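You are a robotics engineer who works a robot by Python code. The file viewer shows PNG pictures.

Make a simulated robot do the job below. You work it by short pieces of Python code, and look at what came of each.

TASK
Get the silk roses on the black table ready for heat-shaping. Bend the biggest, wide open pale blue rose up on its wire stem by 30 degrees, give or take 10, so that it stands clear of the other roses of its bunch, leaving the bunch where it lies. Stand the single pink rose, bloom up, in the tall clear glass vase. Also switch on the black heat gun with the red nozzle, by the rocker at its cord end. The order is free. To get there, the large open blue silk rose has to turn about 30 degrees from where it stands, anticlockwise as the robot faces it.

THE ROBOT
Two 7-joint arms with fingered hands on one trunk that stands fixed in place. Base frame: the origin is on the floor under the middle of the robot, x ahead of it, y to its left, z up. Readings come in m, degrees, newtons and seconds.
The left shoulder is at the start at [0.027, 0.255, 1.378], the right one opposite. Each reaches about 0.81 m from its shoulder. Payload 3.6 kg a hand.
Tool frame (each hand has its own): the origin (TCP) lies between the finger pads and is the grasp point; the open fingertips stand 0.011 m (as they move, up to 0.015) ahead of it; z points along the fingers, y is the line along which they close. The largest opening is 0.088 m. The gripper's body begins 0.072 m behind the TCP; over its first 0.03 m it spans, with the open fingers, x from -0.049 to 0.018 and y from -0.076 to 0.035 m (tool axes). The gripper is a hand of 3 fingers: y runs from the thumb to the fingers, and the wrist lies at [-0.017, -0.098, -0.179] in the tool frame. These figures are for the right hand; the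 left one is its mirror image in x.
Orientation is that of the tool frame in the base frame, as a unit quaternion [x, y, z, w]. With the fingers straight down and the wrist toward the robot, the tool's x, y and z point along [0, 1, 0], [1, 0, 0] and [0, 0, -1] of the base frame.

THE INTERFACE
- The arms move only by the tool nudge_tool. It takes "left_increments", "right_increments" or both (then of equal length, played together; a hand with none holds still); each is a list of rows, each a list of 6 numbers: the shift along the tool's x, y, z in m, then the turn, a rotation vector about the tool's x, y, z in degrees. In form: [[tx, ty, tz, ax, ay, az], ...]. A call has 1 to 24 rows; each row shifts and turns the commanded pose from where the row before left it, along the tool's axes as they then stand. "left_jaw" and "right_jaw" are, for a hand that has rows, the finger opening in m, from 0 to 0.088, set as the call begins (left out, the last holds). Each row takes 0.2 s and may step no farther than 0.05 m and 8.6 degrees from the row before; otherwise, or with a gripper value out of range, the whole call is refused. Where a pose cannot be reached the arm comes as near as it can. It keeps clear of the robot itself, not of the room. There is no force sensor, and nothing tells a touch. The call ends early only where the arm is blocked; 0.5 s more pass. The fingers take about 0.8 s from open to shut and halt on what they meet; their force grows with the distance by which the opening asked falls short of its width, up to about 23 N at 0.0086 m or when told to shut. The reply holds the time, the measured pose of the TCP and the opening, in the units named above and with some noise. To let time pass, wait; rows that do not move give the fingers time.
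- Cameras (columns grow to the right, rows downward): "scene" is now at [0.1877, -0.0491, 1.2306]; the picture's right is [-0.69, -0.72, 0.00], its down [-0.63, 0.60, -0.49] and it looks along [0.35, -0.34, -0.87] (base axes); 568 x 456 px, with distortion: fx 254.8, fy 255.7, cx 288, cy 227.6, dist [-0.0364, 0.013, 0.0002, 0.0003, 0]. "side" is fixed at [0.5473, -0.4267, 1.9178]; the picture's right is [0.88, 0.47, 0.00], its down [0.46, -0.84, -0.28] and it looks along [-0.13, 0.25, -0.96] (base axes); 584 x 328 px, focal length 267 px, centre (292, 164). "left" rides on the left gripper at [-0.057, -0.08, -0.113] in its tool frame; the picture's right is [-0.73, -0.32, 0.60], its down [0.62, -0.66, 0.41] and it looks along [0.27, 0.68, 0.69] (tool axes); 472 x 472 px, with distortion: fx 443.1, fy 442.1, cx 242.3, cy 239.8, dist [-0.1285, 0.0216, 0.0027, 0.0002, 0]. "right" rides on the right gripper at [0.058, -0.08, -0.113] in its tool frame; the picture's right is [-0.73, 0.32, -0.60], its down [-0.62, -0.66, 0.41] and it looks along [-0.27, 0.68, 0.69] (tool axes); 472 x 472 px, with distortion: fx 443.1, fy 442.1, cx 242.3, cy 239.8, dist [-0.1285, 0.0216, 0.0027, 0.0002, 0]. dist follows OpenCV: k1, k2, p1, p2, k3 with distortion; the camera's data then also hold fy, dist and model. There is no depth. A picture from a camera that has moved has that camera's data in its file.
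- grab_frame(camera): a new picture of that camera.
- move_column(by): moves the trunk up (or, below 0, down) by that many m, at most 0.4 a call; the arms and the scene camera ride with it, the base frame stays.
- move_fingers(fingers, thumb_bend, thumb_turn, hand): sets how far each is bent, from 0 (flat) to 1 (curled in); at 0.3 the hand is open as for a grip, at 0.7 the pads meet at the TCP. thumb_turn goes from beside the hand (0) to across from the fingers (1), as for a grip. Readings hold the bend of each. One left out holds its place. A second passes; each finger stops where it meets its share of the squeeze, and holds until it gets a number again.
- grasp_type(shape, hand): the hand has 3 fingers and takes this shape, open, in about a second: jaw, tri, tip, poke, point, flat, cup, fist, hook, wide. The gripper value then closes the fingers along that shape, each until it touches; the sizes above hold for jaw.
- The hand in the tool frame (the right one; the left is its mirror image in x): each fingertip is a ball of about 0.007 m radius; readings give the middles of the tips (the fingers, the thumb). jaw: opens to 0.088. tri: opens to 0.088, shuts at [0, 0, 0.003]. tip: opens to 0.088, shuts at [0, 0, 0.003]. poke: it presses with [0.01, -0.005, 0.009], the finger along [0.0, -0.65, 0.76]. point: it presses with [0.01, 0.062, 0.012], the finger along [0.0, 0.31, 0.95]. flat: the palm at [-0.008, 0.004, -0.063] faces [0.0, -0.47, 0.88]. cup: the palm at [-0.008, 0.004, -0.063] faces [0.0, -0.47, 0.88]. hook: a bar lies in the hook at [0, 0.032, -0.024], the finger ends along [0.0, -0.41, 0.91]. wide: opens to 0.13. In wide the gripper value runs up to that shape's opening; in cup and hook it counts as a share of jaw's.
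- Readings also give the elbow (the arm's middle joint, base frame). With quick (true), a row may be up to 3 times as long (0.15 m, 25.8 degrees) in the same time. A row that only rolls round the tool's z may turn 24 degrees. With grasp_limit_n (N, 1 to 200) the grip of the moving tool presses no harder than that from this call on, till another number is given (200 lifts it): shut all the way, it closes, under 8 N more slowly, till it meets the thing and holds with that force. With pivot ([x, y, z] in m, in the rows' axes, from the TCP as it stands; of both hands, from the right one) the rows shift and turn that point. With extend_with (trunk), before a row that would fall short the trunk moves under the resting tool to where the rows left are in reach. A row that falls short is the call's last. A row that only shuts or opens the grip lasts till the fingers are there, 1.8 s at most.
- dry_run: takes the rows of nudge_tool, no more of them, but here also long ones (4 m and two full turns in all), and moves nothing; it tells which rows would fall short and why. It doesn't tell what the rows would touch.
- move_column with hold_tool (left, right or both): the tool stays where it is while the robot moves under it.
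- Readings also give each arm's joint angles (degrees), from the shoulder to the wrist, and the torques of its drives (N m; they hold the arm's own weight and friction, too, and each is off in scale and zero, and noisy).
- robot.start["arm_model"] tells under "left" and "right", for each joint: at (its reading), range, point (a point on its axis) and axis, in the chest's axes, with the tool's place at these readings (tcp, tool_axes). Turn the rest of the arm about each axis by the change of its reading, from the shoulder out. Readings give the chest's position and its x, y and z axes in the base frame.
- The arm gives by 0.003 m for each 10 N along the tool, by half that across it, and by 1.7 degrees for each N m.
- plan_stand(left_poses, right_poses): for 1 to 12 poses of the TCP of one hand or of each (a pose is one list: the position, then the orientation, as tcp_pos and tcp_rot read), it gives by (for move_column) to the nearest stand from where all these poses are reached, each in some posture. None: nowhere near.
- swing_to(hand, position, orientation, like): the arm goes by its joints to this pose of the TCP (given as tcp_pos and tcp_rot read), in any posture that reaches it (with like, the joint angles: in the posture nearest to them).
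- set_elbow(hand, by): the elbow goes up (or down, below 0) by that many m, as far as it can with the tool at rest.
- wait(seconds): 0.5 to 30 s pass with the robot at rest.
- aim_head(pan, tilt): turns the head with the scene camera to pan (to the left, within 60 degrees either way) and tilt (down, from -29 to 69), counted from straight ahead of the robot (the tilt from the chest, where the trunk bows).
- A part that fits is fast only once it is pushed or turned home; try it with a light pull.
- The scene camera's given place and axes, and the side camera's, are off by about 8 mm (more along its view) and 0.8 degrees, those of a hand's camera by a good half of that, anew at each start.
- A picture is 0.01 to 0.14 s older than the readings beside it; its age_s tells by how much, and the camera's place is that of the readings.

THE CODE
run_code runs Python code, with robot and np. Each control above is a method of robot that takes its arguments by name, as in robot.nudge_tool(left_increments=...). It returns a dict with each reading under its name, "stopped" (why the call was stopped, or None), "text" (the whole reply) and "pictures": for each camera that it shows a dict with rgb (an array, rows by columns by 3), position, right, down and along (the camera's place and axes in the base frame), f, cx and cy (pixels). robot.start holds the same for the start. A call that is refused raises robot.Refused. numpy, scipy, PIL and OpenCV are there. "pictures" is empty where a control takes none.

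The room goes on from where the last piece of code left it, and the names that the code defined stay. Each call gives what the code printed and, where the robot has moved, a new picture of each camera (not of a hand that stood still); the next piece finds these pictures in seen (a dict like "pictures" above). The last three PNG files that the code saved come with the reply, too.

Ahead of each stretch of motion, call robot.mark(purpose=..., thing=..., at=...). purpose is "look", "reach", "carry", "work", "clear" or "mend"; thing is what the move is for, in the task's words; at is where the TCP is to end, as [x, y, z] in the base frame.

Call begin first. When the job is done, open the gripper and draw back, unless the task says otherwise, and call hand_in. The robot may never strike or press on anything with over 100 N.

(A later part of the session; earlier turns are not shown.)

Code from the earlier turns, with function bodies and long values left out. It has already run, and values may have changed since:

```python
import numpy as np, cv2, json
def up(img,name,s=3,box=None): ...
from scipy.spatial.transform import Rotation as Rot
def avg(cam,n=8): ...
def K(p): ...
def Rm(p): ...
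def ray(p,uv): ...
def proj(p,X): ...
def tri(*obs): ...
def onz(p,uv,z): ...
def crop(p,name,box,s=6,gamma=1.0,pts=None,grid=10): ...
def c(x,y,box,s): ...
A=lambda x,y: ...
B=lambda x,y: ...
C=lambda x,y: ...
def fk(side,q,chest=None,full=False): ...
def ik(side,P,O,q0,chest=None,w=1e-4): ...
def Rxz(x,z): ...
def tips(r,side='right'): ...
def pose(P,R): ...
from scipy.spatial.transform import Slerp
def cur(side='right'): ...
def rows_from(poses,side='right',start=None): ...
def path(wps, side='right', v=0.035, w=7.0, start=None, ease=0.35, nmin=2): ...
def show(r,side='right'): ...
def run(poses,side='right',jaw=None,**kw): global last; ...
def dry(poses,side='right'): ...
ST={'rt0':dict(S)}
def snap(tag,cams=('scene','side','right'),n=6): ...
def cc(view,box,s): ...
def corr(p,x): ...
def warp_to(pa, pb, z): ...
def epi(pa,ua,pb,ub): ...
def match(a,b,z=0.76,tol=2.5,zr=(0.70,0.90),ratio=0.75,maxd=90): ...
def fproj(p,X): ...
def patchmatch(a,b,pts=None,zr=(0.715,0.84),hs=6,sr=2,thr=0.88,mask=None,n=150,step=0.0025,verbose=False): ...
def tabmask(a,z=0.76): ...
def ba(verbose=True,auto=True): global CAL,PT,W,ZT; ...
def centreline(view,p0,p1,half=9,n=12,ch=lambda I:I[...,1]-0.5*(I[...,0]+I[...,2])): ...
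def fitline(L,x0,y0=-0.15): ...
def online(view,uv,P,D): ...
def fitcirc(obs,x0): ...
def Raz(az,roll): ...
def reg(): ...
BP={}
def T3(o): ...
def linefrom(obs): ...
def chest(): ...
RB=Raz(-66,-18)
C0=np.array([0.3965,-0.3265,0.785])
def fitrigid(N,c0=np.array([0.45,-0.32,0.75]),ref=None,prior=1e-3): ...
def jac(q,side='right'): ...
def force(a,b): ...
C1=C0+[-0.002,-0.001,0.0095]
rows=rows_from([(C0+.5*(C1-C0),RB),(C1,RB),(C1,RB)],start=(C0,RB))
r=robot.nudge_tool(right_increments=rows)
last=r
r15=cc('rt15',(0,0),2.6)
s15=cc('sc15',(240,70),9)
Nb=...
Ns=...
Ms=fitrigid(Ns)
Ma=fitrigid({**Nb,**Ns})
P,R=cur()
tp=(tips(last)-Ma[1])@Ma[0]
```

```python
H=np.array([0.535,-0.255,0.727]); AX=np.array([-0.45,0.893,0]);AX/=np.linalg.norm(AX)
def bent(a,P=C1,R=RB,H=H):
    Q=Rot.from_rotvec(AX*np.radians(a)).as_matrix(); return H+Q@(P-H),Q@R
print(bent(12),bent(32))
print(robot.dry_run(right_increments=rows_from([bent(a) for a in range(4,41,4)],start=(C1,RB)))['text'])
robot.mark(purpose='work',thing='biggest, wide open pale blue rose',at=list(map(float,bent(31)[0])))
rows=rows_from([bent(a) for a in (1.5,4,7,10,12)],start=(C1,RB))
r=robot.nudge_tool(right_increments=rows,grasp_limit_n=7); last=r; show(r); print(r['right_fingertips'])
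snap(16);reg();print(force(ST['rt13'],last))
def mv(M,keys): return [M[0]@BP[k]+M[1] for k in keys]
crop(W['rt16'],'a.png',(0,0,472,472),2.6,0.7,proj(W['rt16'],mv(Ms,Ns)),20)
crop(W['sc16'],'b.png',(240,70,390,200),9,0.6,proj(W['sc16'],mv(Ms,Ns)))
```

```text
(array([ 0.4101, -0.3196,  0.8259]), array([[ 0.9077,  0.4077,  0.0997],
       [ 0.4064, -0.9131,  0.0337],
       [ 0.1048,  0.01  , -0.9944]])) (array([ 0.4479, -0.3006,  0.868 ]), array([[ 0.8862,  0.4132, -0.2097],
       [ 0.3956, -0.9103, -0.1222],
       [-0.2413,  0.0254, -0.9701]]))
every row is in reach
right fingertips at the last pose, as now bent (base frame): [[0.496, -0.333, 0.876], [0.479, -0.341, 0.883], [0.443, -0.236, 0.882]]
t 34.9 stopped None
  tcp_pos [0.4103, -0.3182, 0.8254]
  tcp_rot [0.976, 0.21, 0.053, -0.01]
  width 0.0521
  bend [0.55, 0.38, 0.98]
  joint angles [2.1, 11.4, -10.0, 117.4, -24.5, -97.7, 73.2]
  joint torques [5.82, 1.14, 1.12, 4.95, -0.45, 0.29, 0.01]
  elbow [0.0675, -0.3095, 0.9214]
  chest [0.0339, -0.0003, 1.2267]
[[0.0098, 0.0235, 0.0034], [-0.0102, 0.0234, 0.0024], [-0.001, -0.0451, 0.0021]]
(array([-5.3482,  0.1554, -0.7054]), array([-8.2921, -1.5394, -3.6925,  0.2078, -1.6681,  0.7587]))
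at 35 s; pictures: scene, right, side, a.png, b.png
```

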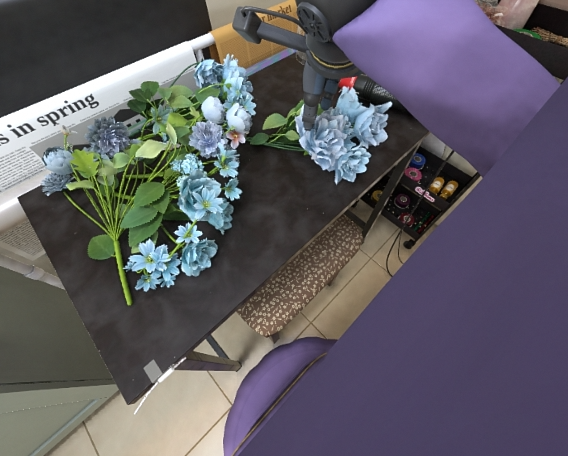

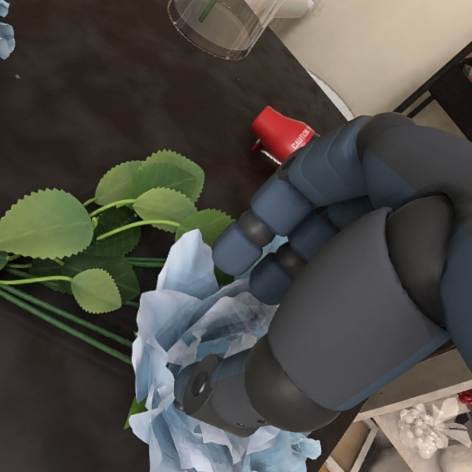

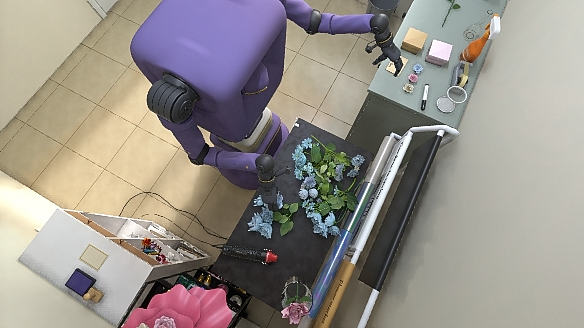

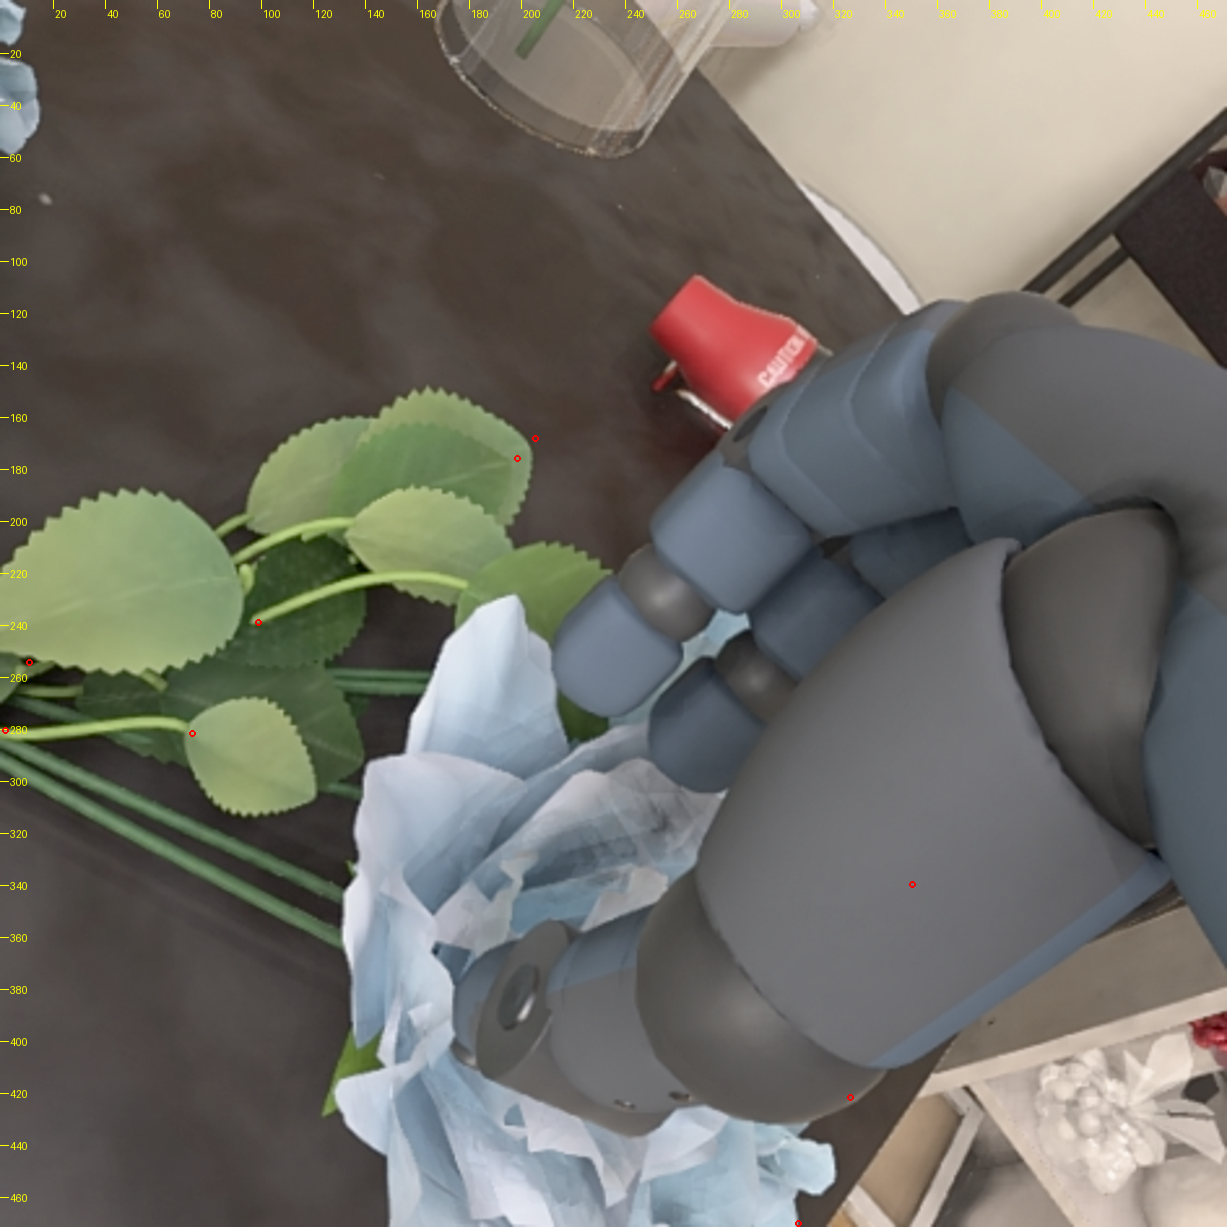

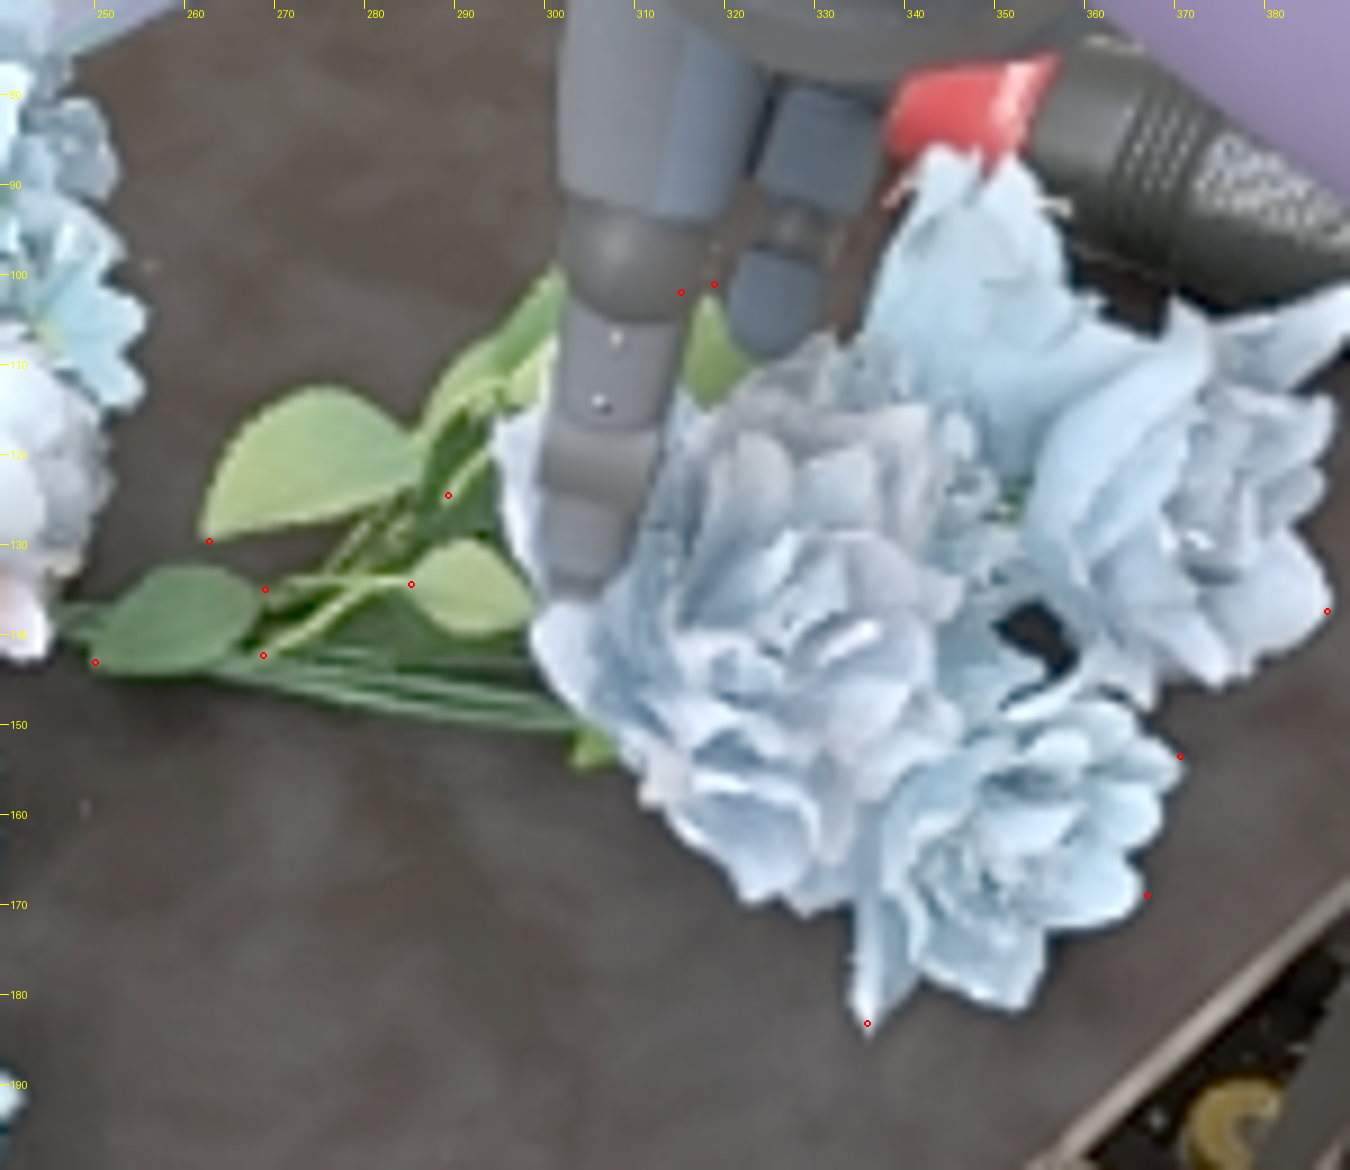

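```python
p=avg('right',6); print(np.abs(p['rgb'].astype(float)-W['rt16']['rgb']).mean())
print(last['text']); print(tips(last))
crop(p,'a.png',(100,200,360,472),4.5,0.6,proj(W['rt16'],tips(last)))
crop(W['sd16'],'c.png',(240,175,310,245),15,0.7,proj(W['sd16'],tips(last)))
crop(W['sc16'],'b.png',(270,70,390,200),9,0.6,proj(W['sc16'],tips(last)))
```

```text
0.6196749616968305
time_s: 34.9
left_tcp_pos: [0.5655, 0.3912, 0.928]
left_tcp_rot: [0.707, 0.707, 0.0, -0.001]
left_width: 0.0877
left_shape: jaw
left_bend: [0.3, 0.3, 0.97]
left_fingertips: [[-0.0107, 0.0509, 0.0023], [0.0095, 0.0511, 0.0034], [0.0004, -0.0517, 0.0012]]
left_joint angles: [31.2, 28.5, -0.6, 92.4, 28.2, -81.4, 1.6]
left_joint torques: [10.81, 6.57, 3.53, 4.08, 0.15, 0.52, 0.16]
left_elbow: [0.2001, 0.4049, 0.9954]
right_tcp_pos: [0.4103, -0.3182, 0.8254]
right_tcp_rot: [0.976, 0.21, 0.053, -0.01]
right_width: 0.0521
right_shape: wide
right_bend: [0.55, 0.38, 0.98]
right_fingertips: [[0.0098, 0.0235, 0.0034], [-0.0102, 0.0234, 0.0024], [-0.001, -0.0451, 0.0021]]
right_joint angles: [2.1, 11.4, -10.0, 117.4, -24.5, -97.7, 73.2]
right_joint torques: [5.82, 1.14, 1.12, 4.95, -0.45, 0.29, 0.01]
right_elbow: [0.0675, -0.3095, 0.9214]
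right joints allow a turn about the tool's z of: [40.0, -290.0]
trunk travel left (down, up): [-0.37, 0.388]
chest position: [0.0339, -0.0003, 1.2267]
chest axes: [[0.9966, -0.0001, -0.0827], [0.0, 1.0, -0.0004], [0.0827, 0.0004, 0.9966]]
head pan, tilt: [-43.7, 60.6]
[[ 0.4292 -0.3355  0.8231]
 [ 0.4109 -0.3436  0.822 ]
 [ 0.3911 -0.2774  0.8231]]
at 35 s; pictures: a.png, c.png, b.png
```

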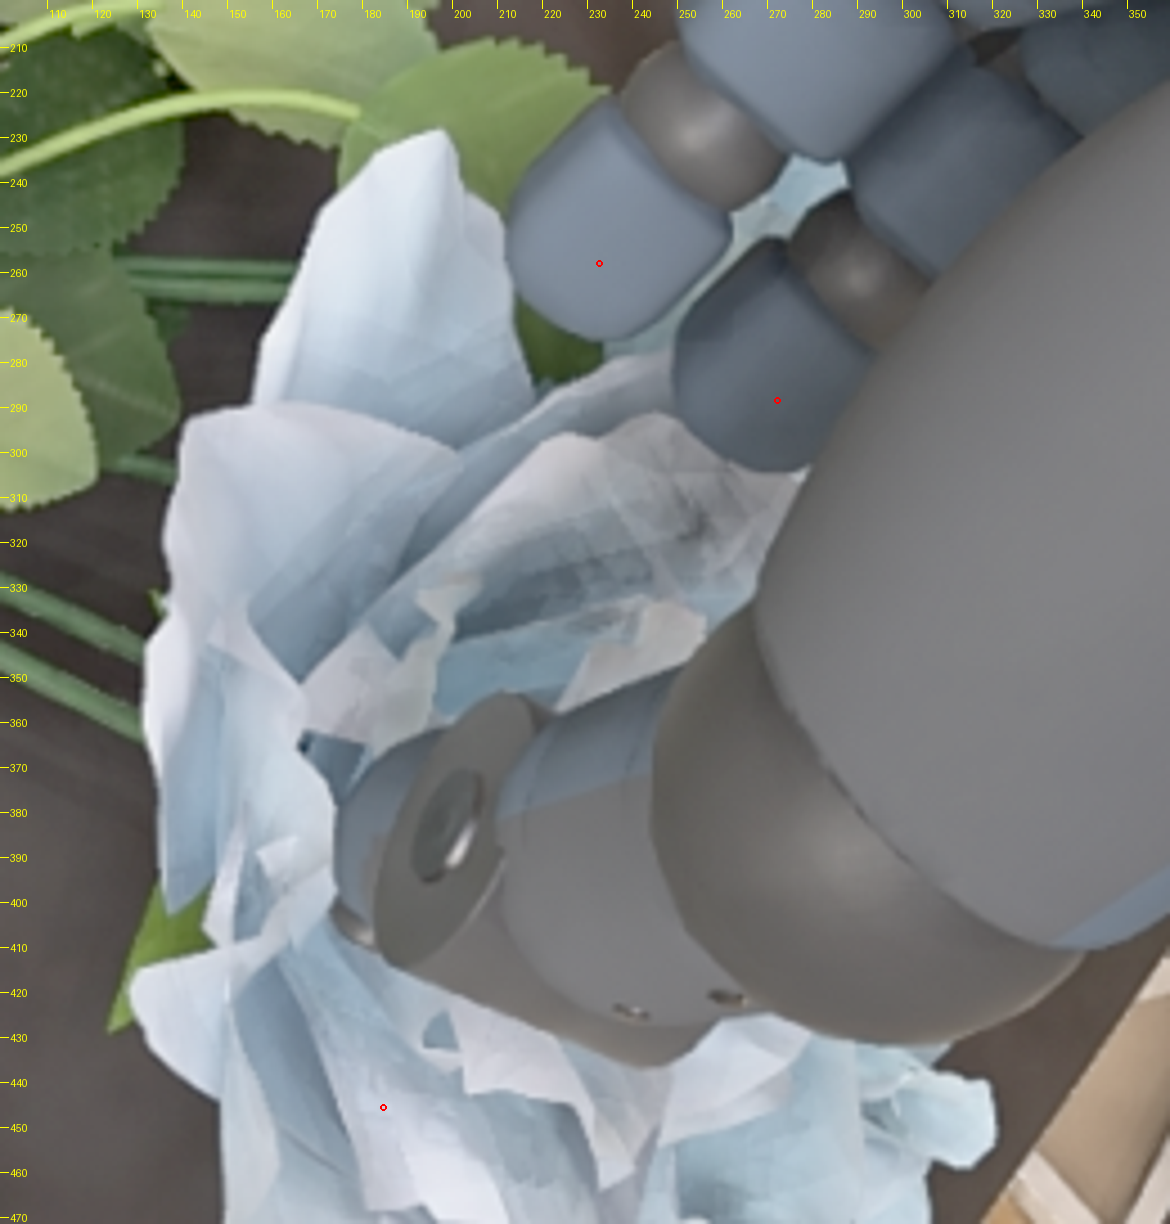

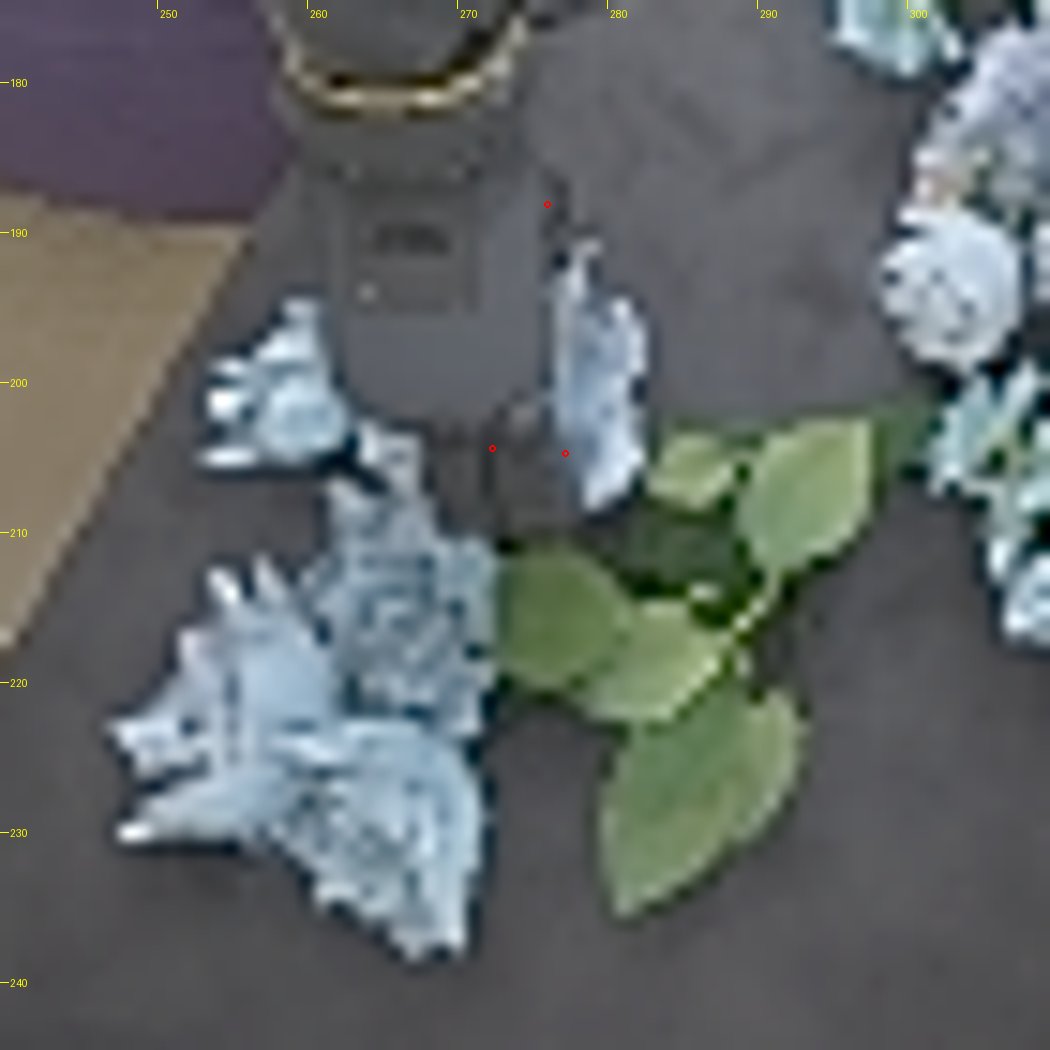

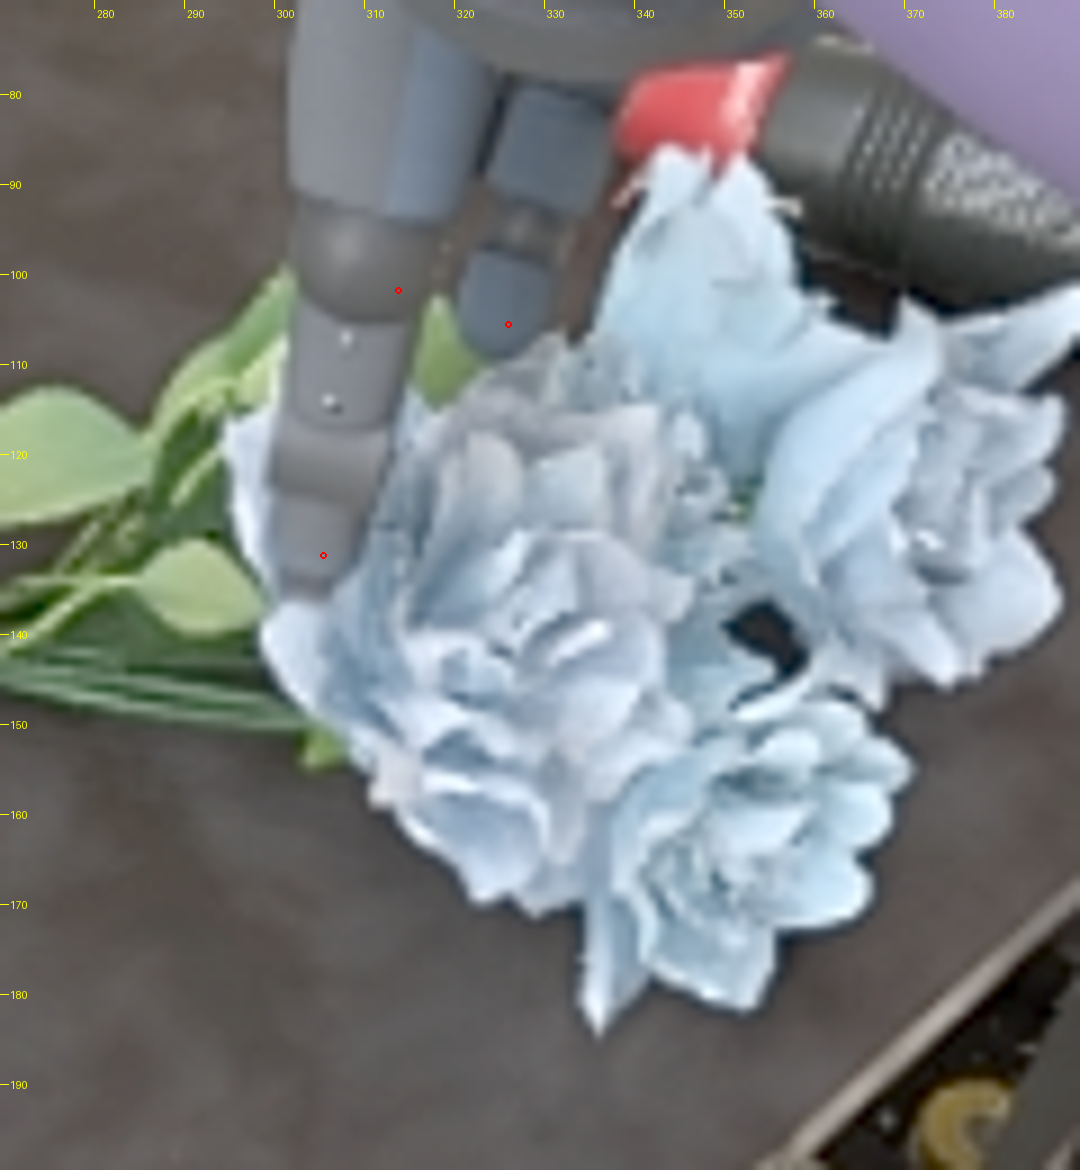

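```python
ab=np.array([-0.6,0.02,0.8]);ab/=np.linalg.norm(ab)
ub=np.array([0.8,0,0.6]); yb=np.cos(np.radians(35))*np.array([0,-1,0])+np.sin(np.radians(35))*ub; yb-=ab*(yb@ab); yb/=np.linalg.norm(yb)
RB2=np.array([np.cross(yb,-ab),yb,-ab]).T
Cb=np.array([0.393,-0.321,0.784])
st0=bent(12)
mid=Slerp([0,1],Rot.from_matrix([st0[1],RB2]))(0.5).as_matrix()
ps=path([([0.392,-0.32,0.835],mid),(Cb+0.038*ab,RB2),(Cb,RB2)],v=0.018,w=6.5,ease=.5,start=st0)
for p,R in ps: print(p,p+R@[-.01,.071,-.01],p+R@[0,-.07,-.01],p+R@[.058,-.08,-.113])
t=robot.dry_run(right_increments=rows_from(ps+[bent(a,Cb,RB2) for a in range(5,41,5)],start=st0))['text']; print(t)
if t.startswith('every row'):
    robot.mark(purpose='mend',thing='biggest, wide open pale blue rose',at=list(map(float,Cb)))
    r=robot.nudge_tool(right_increments=rows_from(ps,start=st0),right_jaw=0.125); last=r; show(r); print(r['right_fingertips'],tips(last))
    snap(17);reg()
    crop(W['rt17'],'a.png',(0,0,472,472),2.6,0.7,proj(W['rt17'],mv(Ms,BP)),20)
    crop(W['sc17'],'b.png',(240,70,390,200),9,0.6,proj(W['sc17'],mv(Ms,BP)))
```

```text
[ 0.4061 -0.3197  0.8305] [ 0.4256 -0.3884  0.8423] [ 0.3749 -0.2566  0.8369] [ 0.4056 -0.2252  0.9471]
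[ 0.4001 -0.3199  0.8339] [ 0.4203 -0.3878  0.849 ] [ 0.3668 -0.2575  0.8361] [ 0.3864 -0.2231  0.9479]
[ 0.3925 -0.32    0.835 ] [ 0.4129 -0.3868  0.8539] [ 0.3571 -0.2588  0.8319] [ 0.3633 -0.2212  0.9442]
[ 0.3811 -0.3201  0.83  ] [ 0.4014 -0.3856  0.8531] [ 0.3444 -0.2603  0.821 ] [ 0.3359 -0.2198  0.9322]
[ 0.3712 -0.3202  0.8185] [ 0.3908 -0.3844  0.8457] [ 0.3338 -0.2621  0.8036] [ 0.3108 -0.2192  0.9118]
[ 0.3726 -0.3204  0.8067] [ 0.3919 -0.3841  0.8353] [ 0.3352 -0.2629  0.7897] [ 0.3073 -0.2194  0.8965]
[ 0.3824 -0.3207  0.7941] [ 0.4017 -0.3844  0.8226] [ 0.345  -0.2632  0.7771] [ 0.3171 -0.2197  0.8839]
[ 0.393 -0.321  0.784] [ 0.4123 -0.3847  0.8125] [ 0.3556 -0.2635  0.767 ] [ 0.3277 -0.22    0.8738]
every row is in reach
right fingertips at the last pose, as now bent (base frame): [[0.482, -0.298, 0.873], [0.466, -0.31, 0.876], [0.442, -0.268, 0.862]]
t 37.5 stopped None
  tcp_pos [0.3942, -0.32, 0.7839]
  tcp_rot [0.905, 0.281, 0.3, 0.104]
  width 0.1254
  bend [0.17, 0.0, 1.0]
  joint angles [-18.6, 16.0, -14.0, 111.8, -54.0, -54.4, 109.8]
  joint torques [1.52, 1.47, 1.12, 5.24, -0.53, 0.15, -0.03]
  elbow [-0.0442, -0.3348, 0.9384]
  chest [0.0337, -0.0004, 1.2264]
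[[0.0105, 0.0703, -0.0091], [-0.0105, 0.0692, -0.0093], [-0.0001, -0.0709, -0.0113]] [[ 0.4271 -0.3715  0.8214]
 [ 0.4126 -0.3826  0.811 ]
 [ 0.3557 -0.2617  0.7675]]
at 37 s; pictures: scene, right, side, a.png, b.png
```

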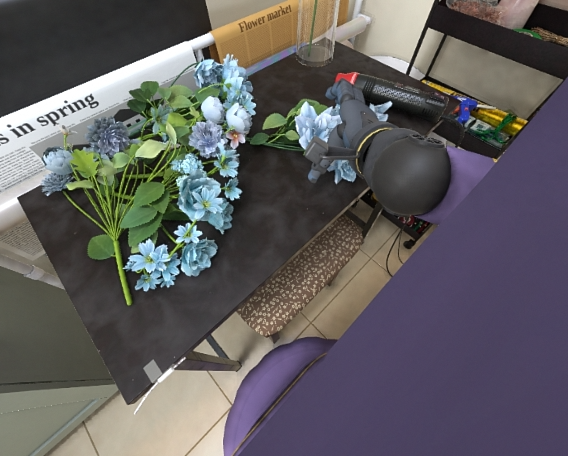

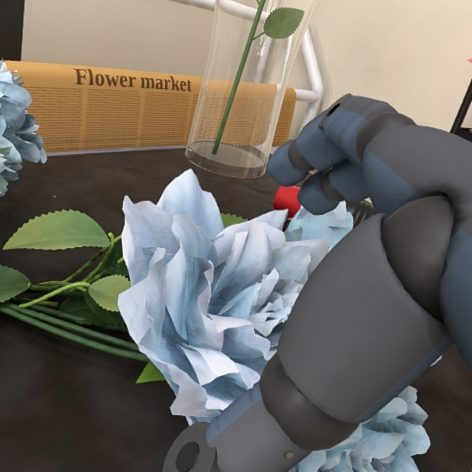

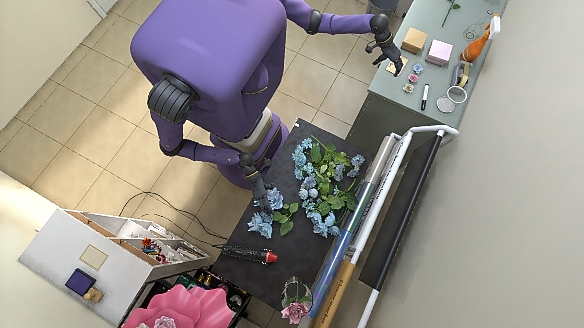

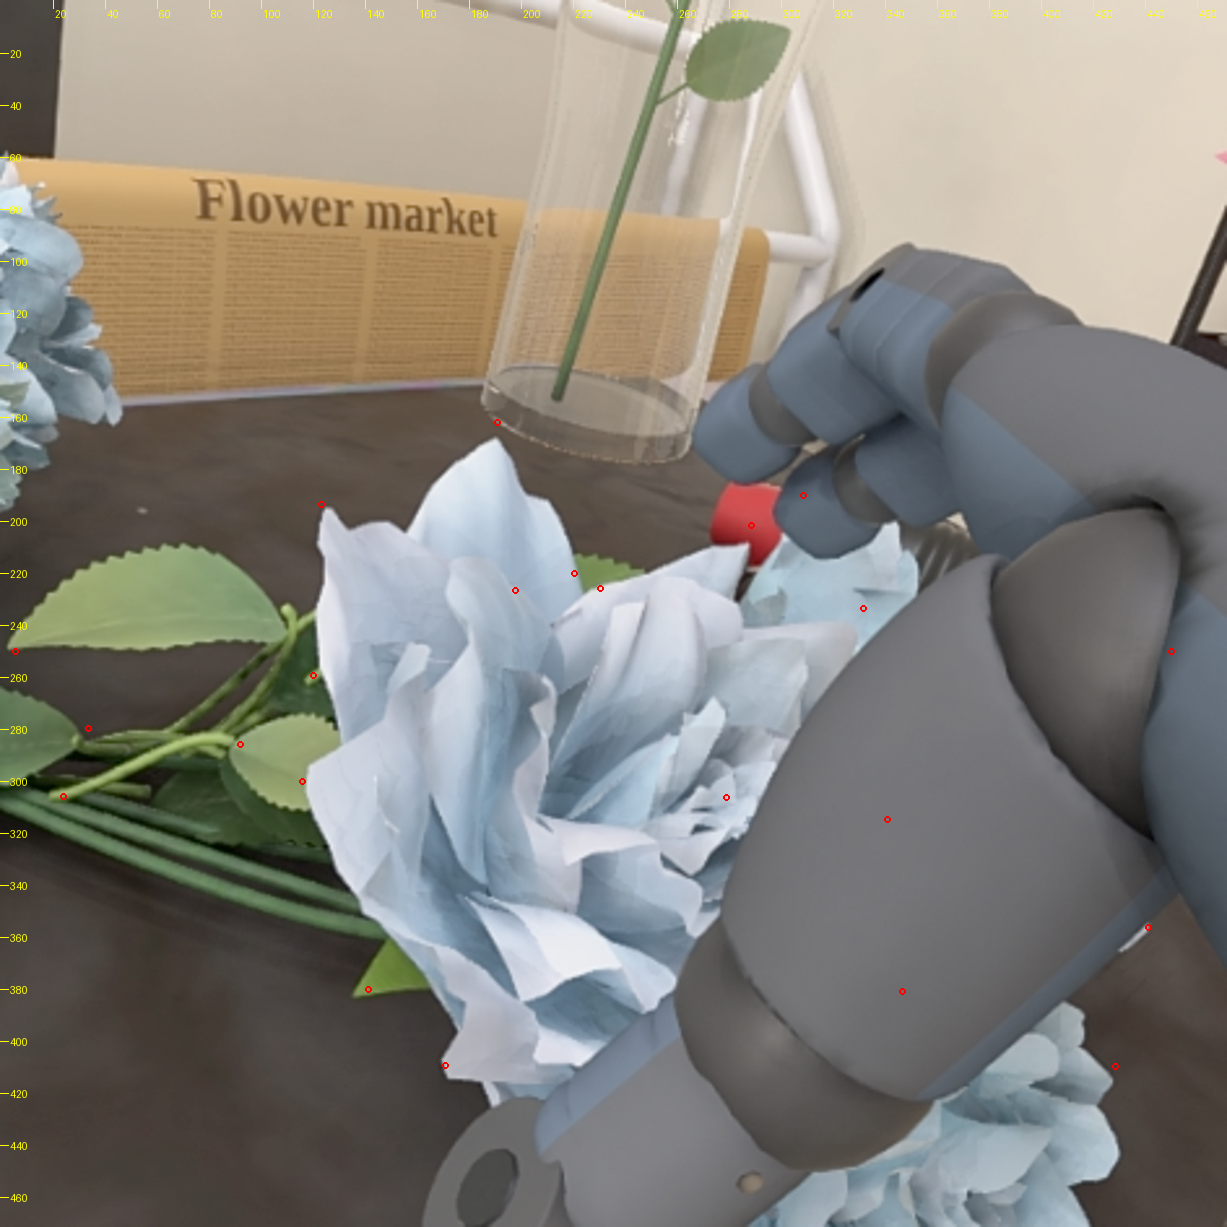

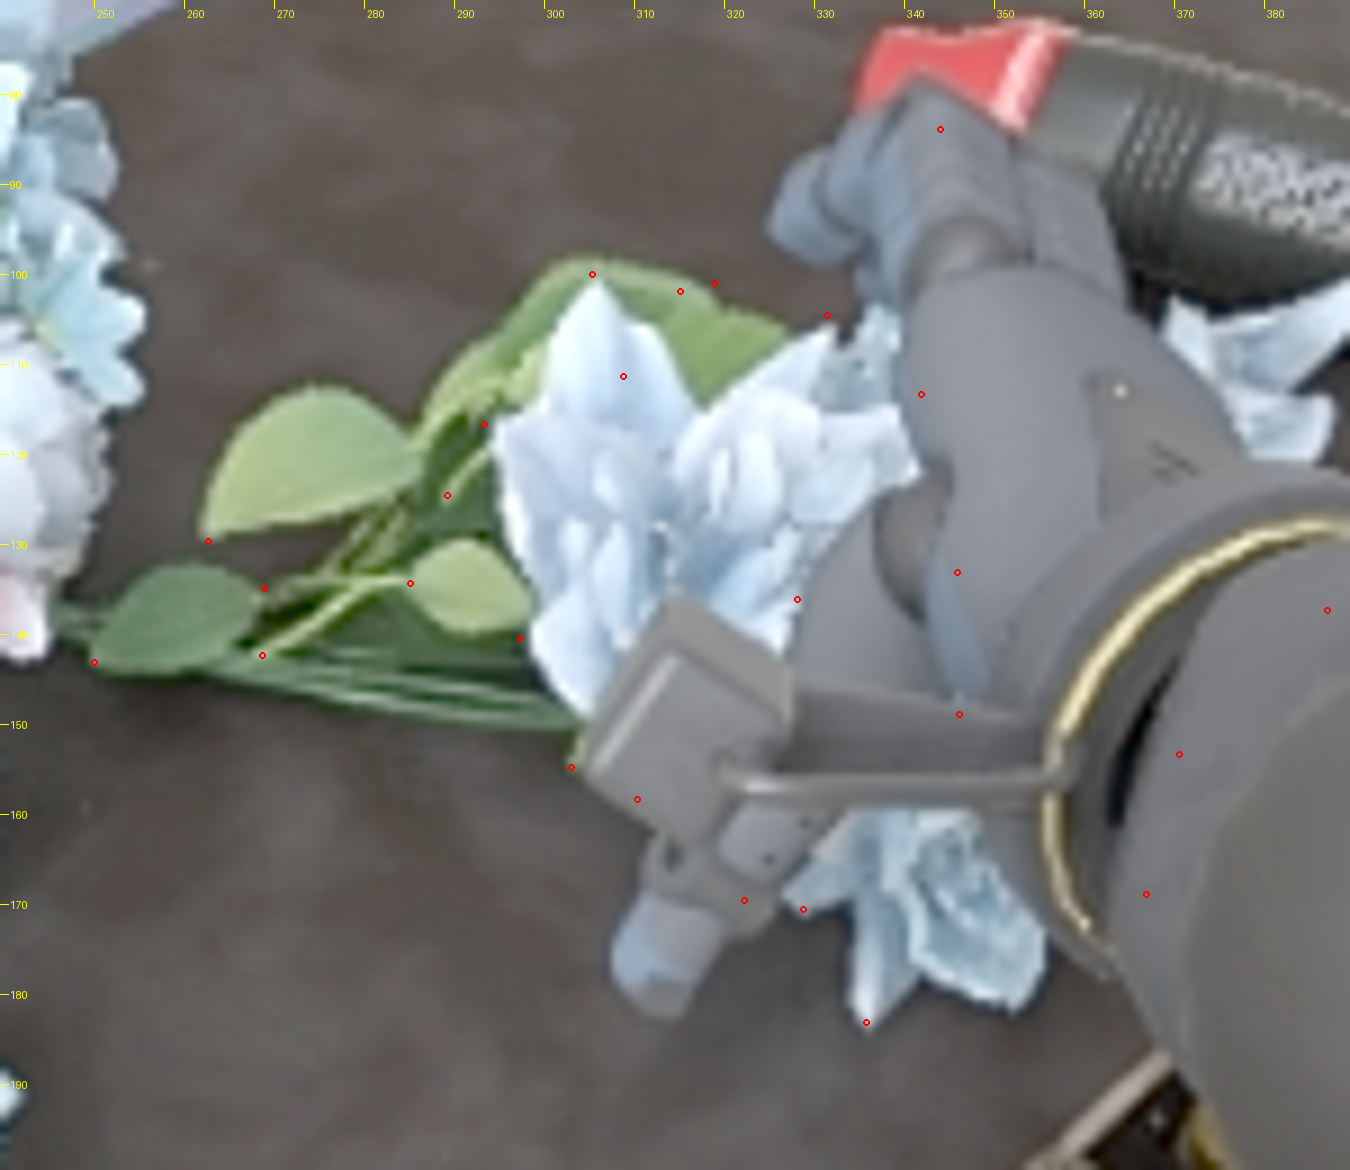

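```python
r=robot.nudge_tool(right_increments=[[0,0,0,0,0,0]],right_jaw=0.02,grasp_limit_n=8); last=r; show(r); print(r['right_fingertips'],tips(last))
snap(18);reg();print(force(ST['rt17'],last))
crop(W['rt18'],'a.png',(0,0,472,472),2.6,0.7,np.r_[proj(W['rt18'],mv(Ms,BP)),proj(W['rt18'],tips(last))],20)
crop(W['sc18'],'b.png',(240,70,390,200),9,0.6,proj(W['sc18'],mv(Ms,BP)))
```

```text
t 38.6 stopped None
  tcp_pos [0.394, -0.3207, 0.7844]
  tcp_rot [0.905, 0.281, 0.3, 0.104]
  width 0.1102
  bend [0.29, 0.0, 1.0]
  joint angles [-18.4, 15.9, -14.0, 111.8, -53.9, -54.5, 109.6]
  joint torques [1.06, 1.44, 0.71, 4.66, -0.24, 0.12, -0.08]
  elbow [-0.0421, -0.3346, 0.9379]
  chest [0.0335, -0.0004, 1.2264]
[[0.0093, 0.0529, 0.0014], [-0.0107, 0.0531, 0.0008], [0.0009, -0.0679, -0.0092]] [[ 0.4246 -0.3588  0.8067]
 [ 0.4111 -0.3704  0.7975]
 [ 0.3587 -0.2643  0.7679]]
(array([-0.1951, -0.3236,  1.6207]), array([-0.2782, -0.0241,  1.2275, -0.092 , -0.1824, -0.1379]))
at 39 s; pictures: scene, right, side, a.png, b.png
```

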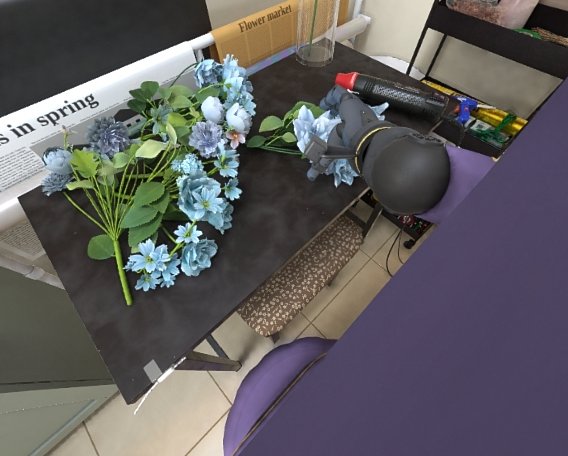

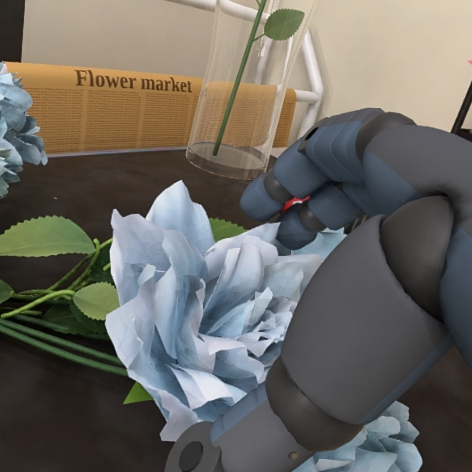

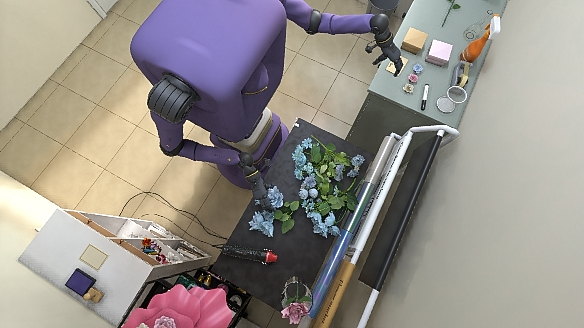

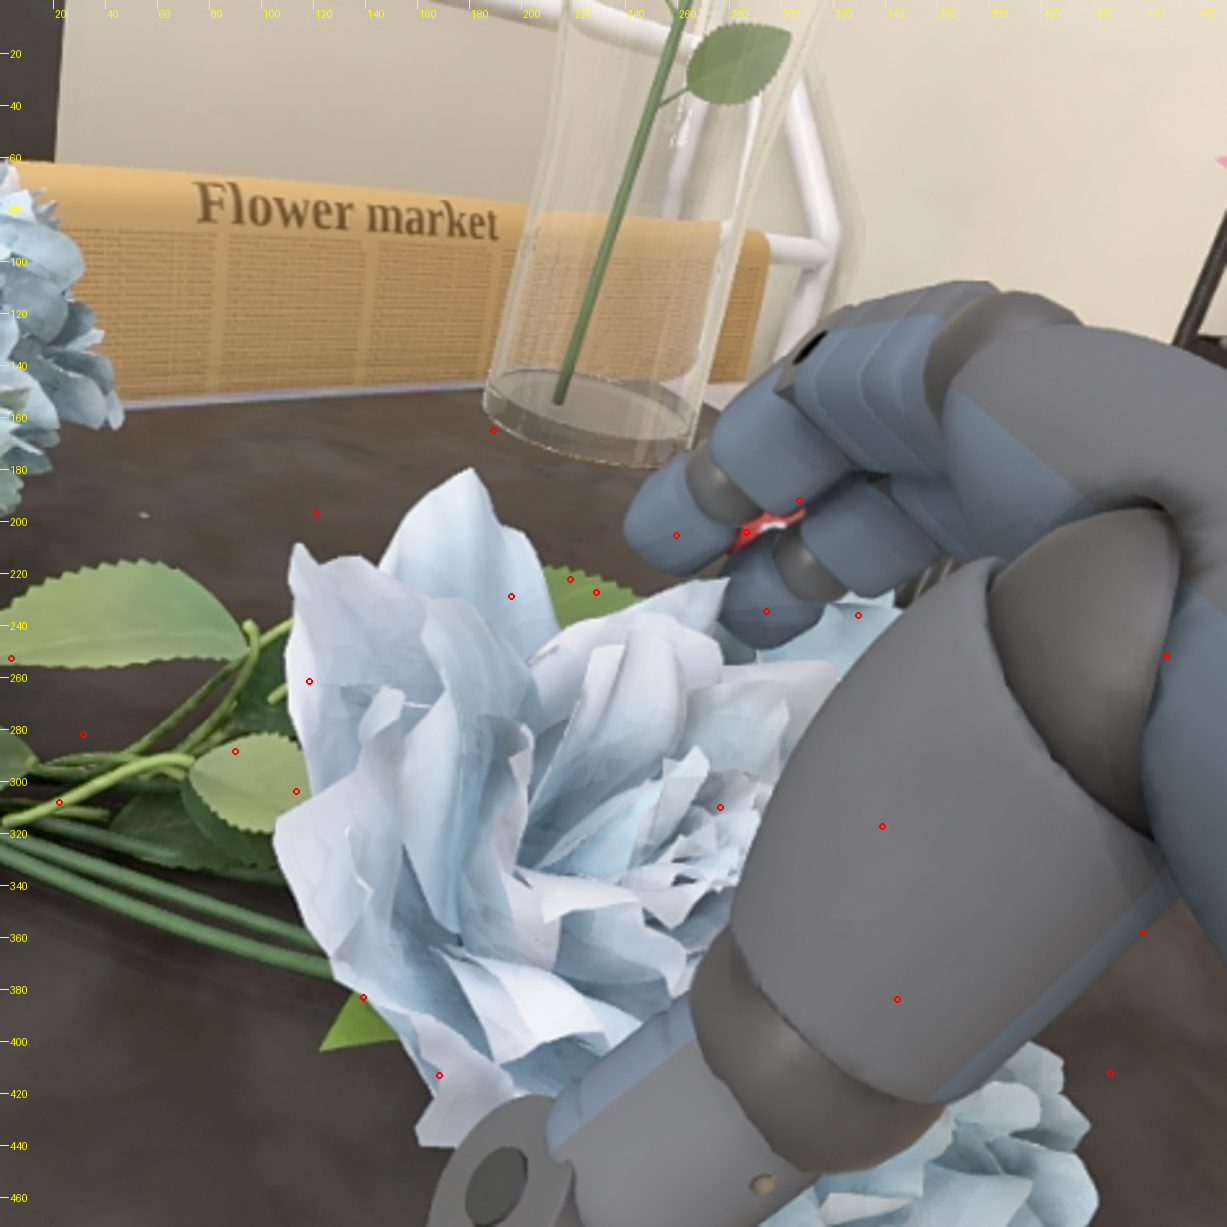

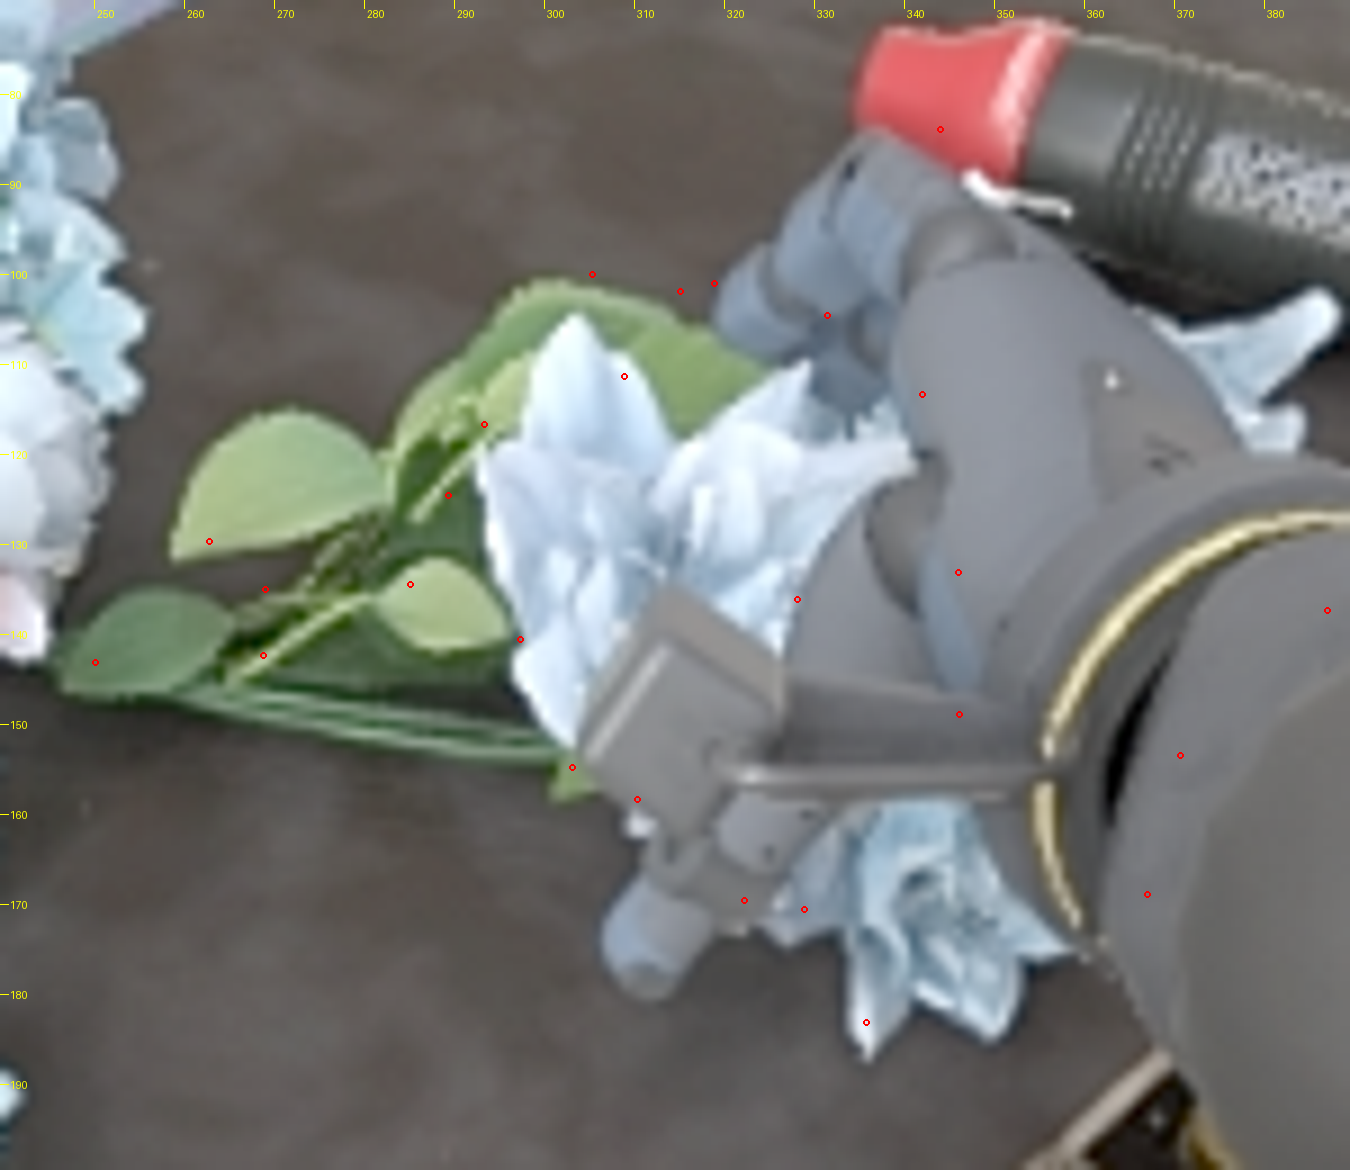

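```python
r17=cc('rt17',(0,0),2.6); s17=cc('sc17',(240,70),9); r18=cc('rt18',(0,0),2.6); s18=cc('sc18',(240,70),9)
N18={'B1':[r18(298,543),s18(477,452)],'B2':[r18(471,467),s18(577,312)],'B3':[r18(729,578),s18(808,362)],'B6':[r18(277,822),s18(512,652)],'B7':[r18(420,1143),s18(632,835)],'sepal':[r18(319,1050),s18(552,800)],
'lf3':[r18(190,772),s18(378,597)],'pet2':[r18(271,698),s18(412,522)],'dleaf':[s18(58,690)],'lleaf':[s18(172,563)],'r2tip':[s18(868,1060)],'petiole':[s18(225,685)],'r5tip':[s18(1328,290)],'r2b':[r18(1090,1128)]}
M18=fitrigid(N18)
H=M18[0]@np.array([0.530,-0.256,0.727])+M18[1]; AX=M18[0]@np.array([-0.47,0.883,0]);AX[2]=0;AX/=np.linalg.norm(AX);print(H,AX)
def bent(a,P=Cb,R=RB2):
    Q=Rot.from_rotvec(AX*np.radians(a)).as_matrix(); return H+Q@(P-H),Q@R
robot.mark(purpose='work',thing='biggest, wide open pale blue rose',at=list(map(float,bent(31)[0])))
rows=rows_from([bent(a) for a in (1.2,3.5,6,8.5,10)],start=(Cb,RB2))
r=robot.nudge_tool(right_increments=rows); last=r; show(r); print(r['right_fingertips'])
snap(19);reg()
crop(W['rt19'],'a.png',(0,0,472,472),2.6,0.7,proj(W['rt19'],mv(M18,Ns)),20)
crop(W['sc19'],'b.png',(240,70,390,200),9,0.6,proj(W['sc19'],mv(M18,Ns)))
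```

```text
t [ 0.0011  0.0141 -0.0019] rot [ 2.2765 -2.4332 -2.3949] |rot| 4.1 sd [0.0008 0.0007 0.0008] [0.4 0.4 0.3] 
 res [-0.7 -1.4  0.5  0.6  1.  -3.6  1.  -0.7  0.2 -2.9  1.1 -1.  -1.6  3.3  0.7  3.6 -0.4 -0.5  0.  -0.   2.1 -1.2  0.7  0.4 -0.   0.8  1.   3.3 -1.2
  1.   1.1  0.9 -0.2 -0.5  1.6  0.7 -3.9  0.4  0.9 -0.3 -0.9  9.7 -2.7 -0.8]
[ 0.5345 -0.2445  0.7311] [-0.433   0.9014  0.    ]
t 40.1 stopped None
  tcp_pos [0.4036, -0.3149, 0.8112]
  tcp_rot [0.921, 0.303, 0.216, 0.112]
  width 0.0805
  bend [0.4, 0.38, 0.98]
  joint angles [-13.3, 15.8, -15.4, 117.8, -44.1, -66.9, 90.5]
  joint torques [3.04, 1.36, 1.12, 4.94, -0.64, 0.18, -0.02]
  elbow [-0.0154, -0.3309, 0.9319]
  chest [0.0335, -0.0003, 1.2264]
[[0.0103, 0.04, 0.0039], [-0.0097, 0.0401, 0.0036], [0.0004, -0.0485, 0.0013]]
at 41 s; pictures: scene, right, side, a.png, b.png
```

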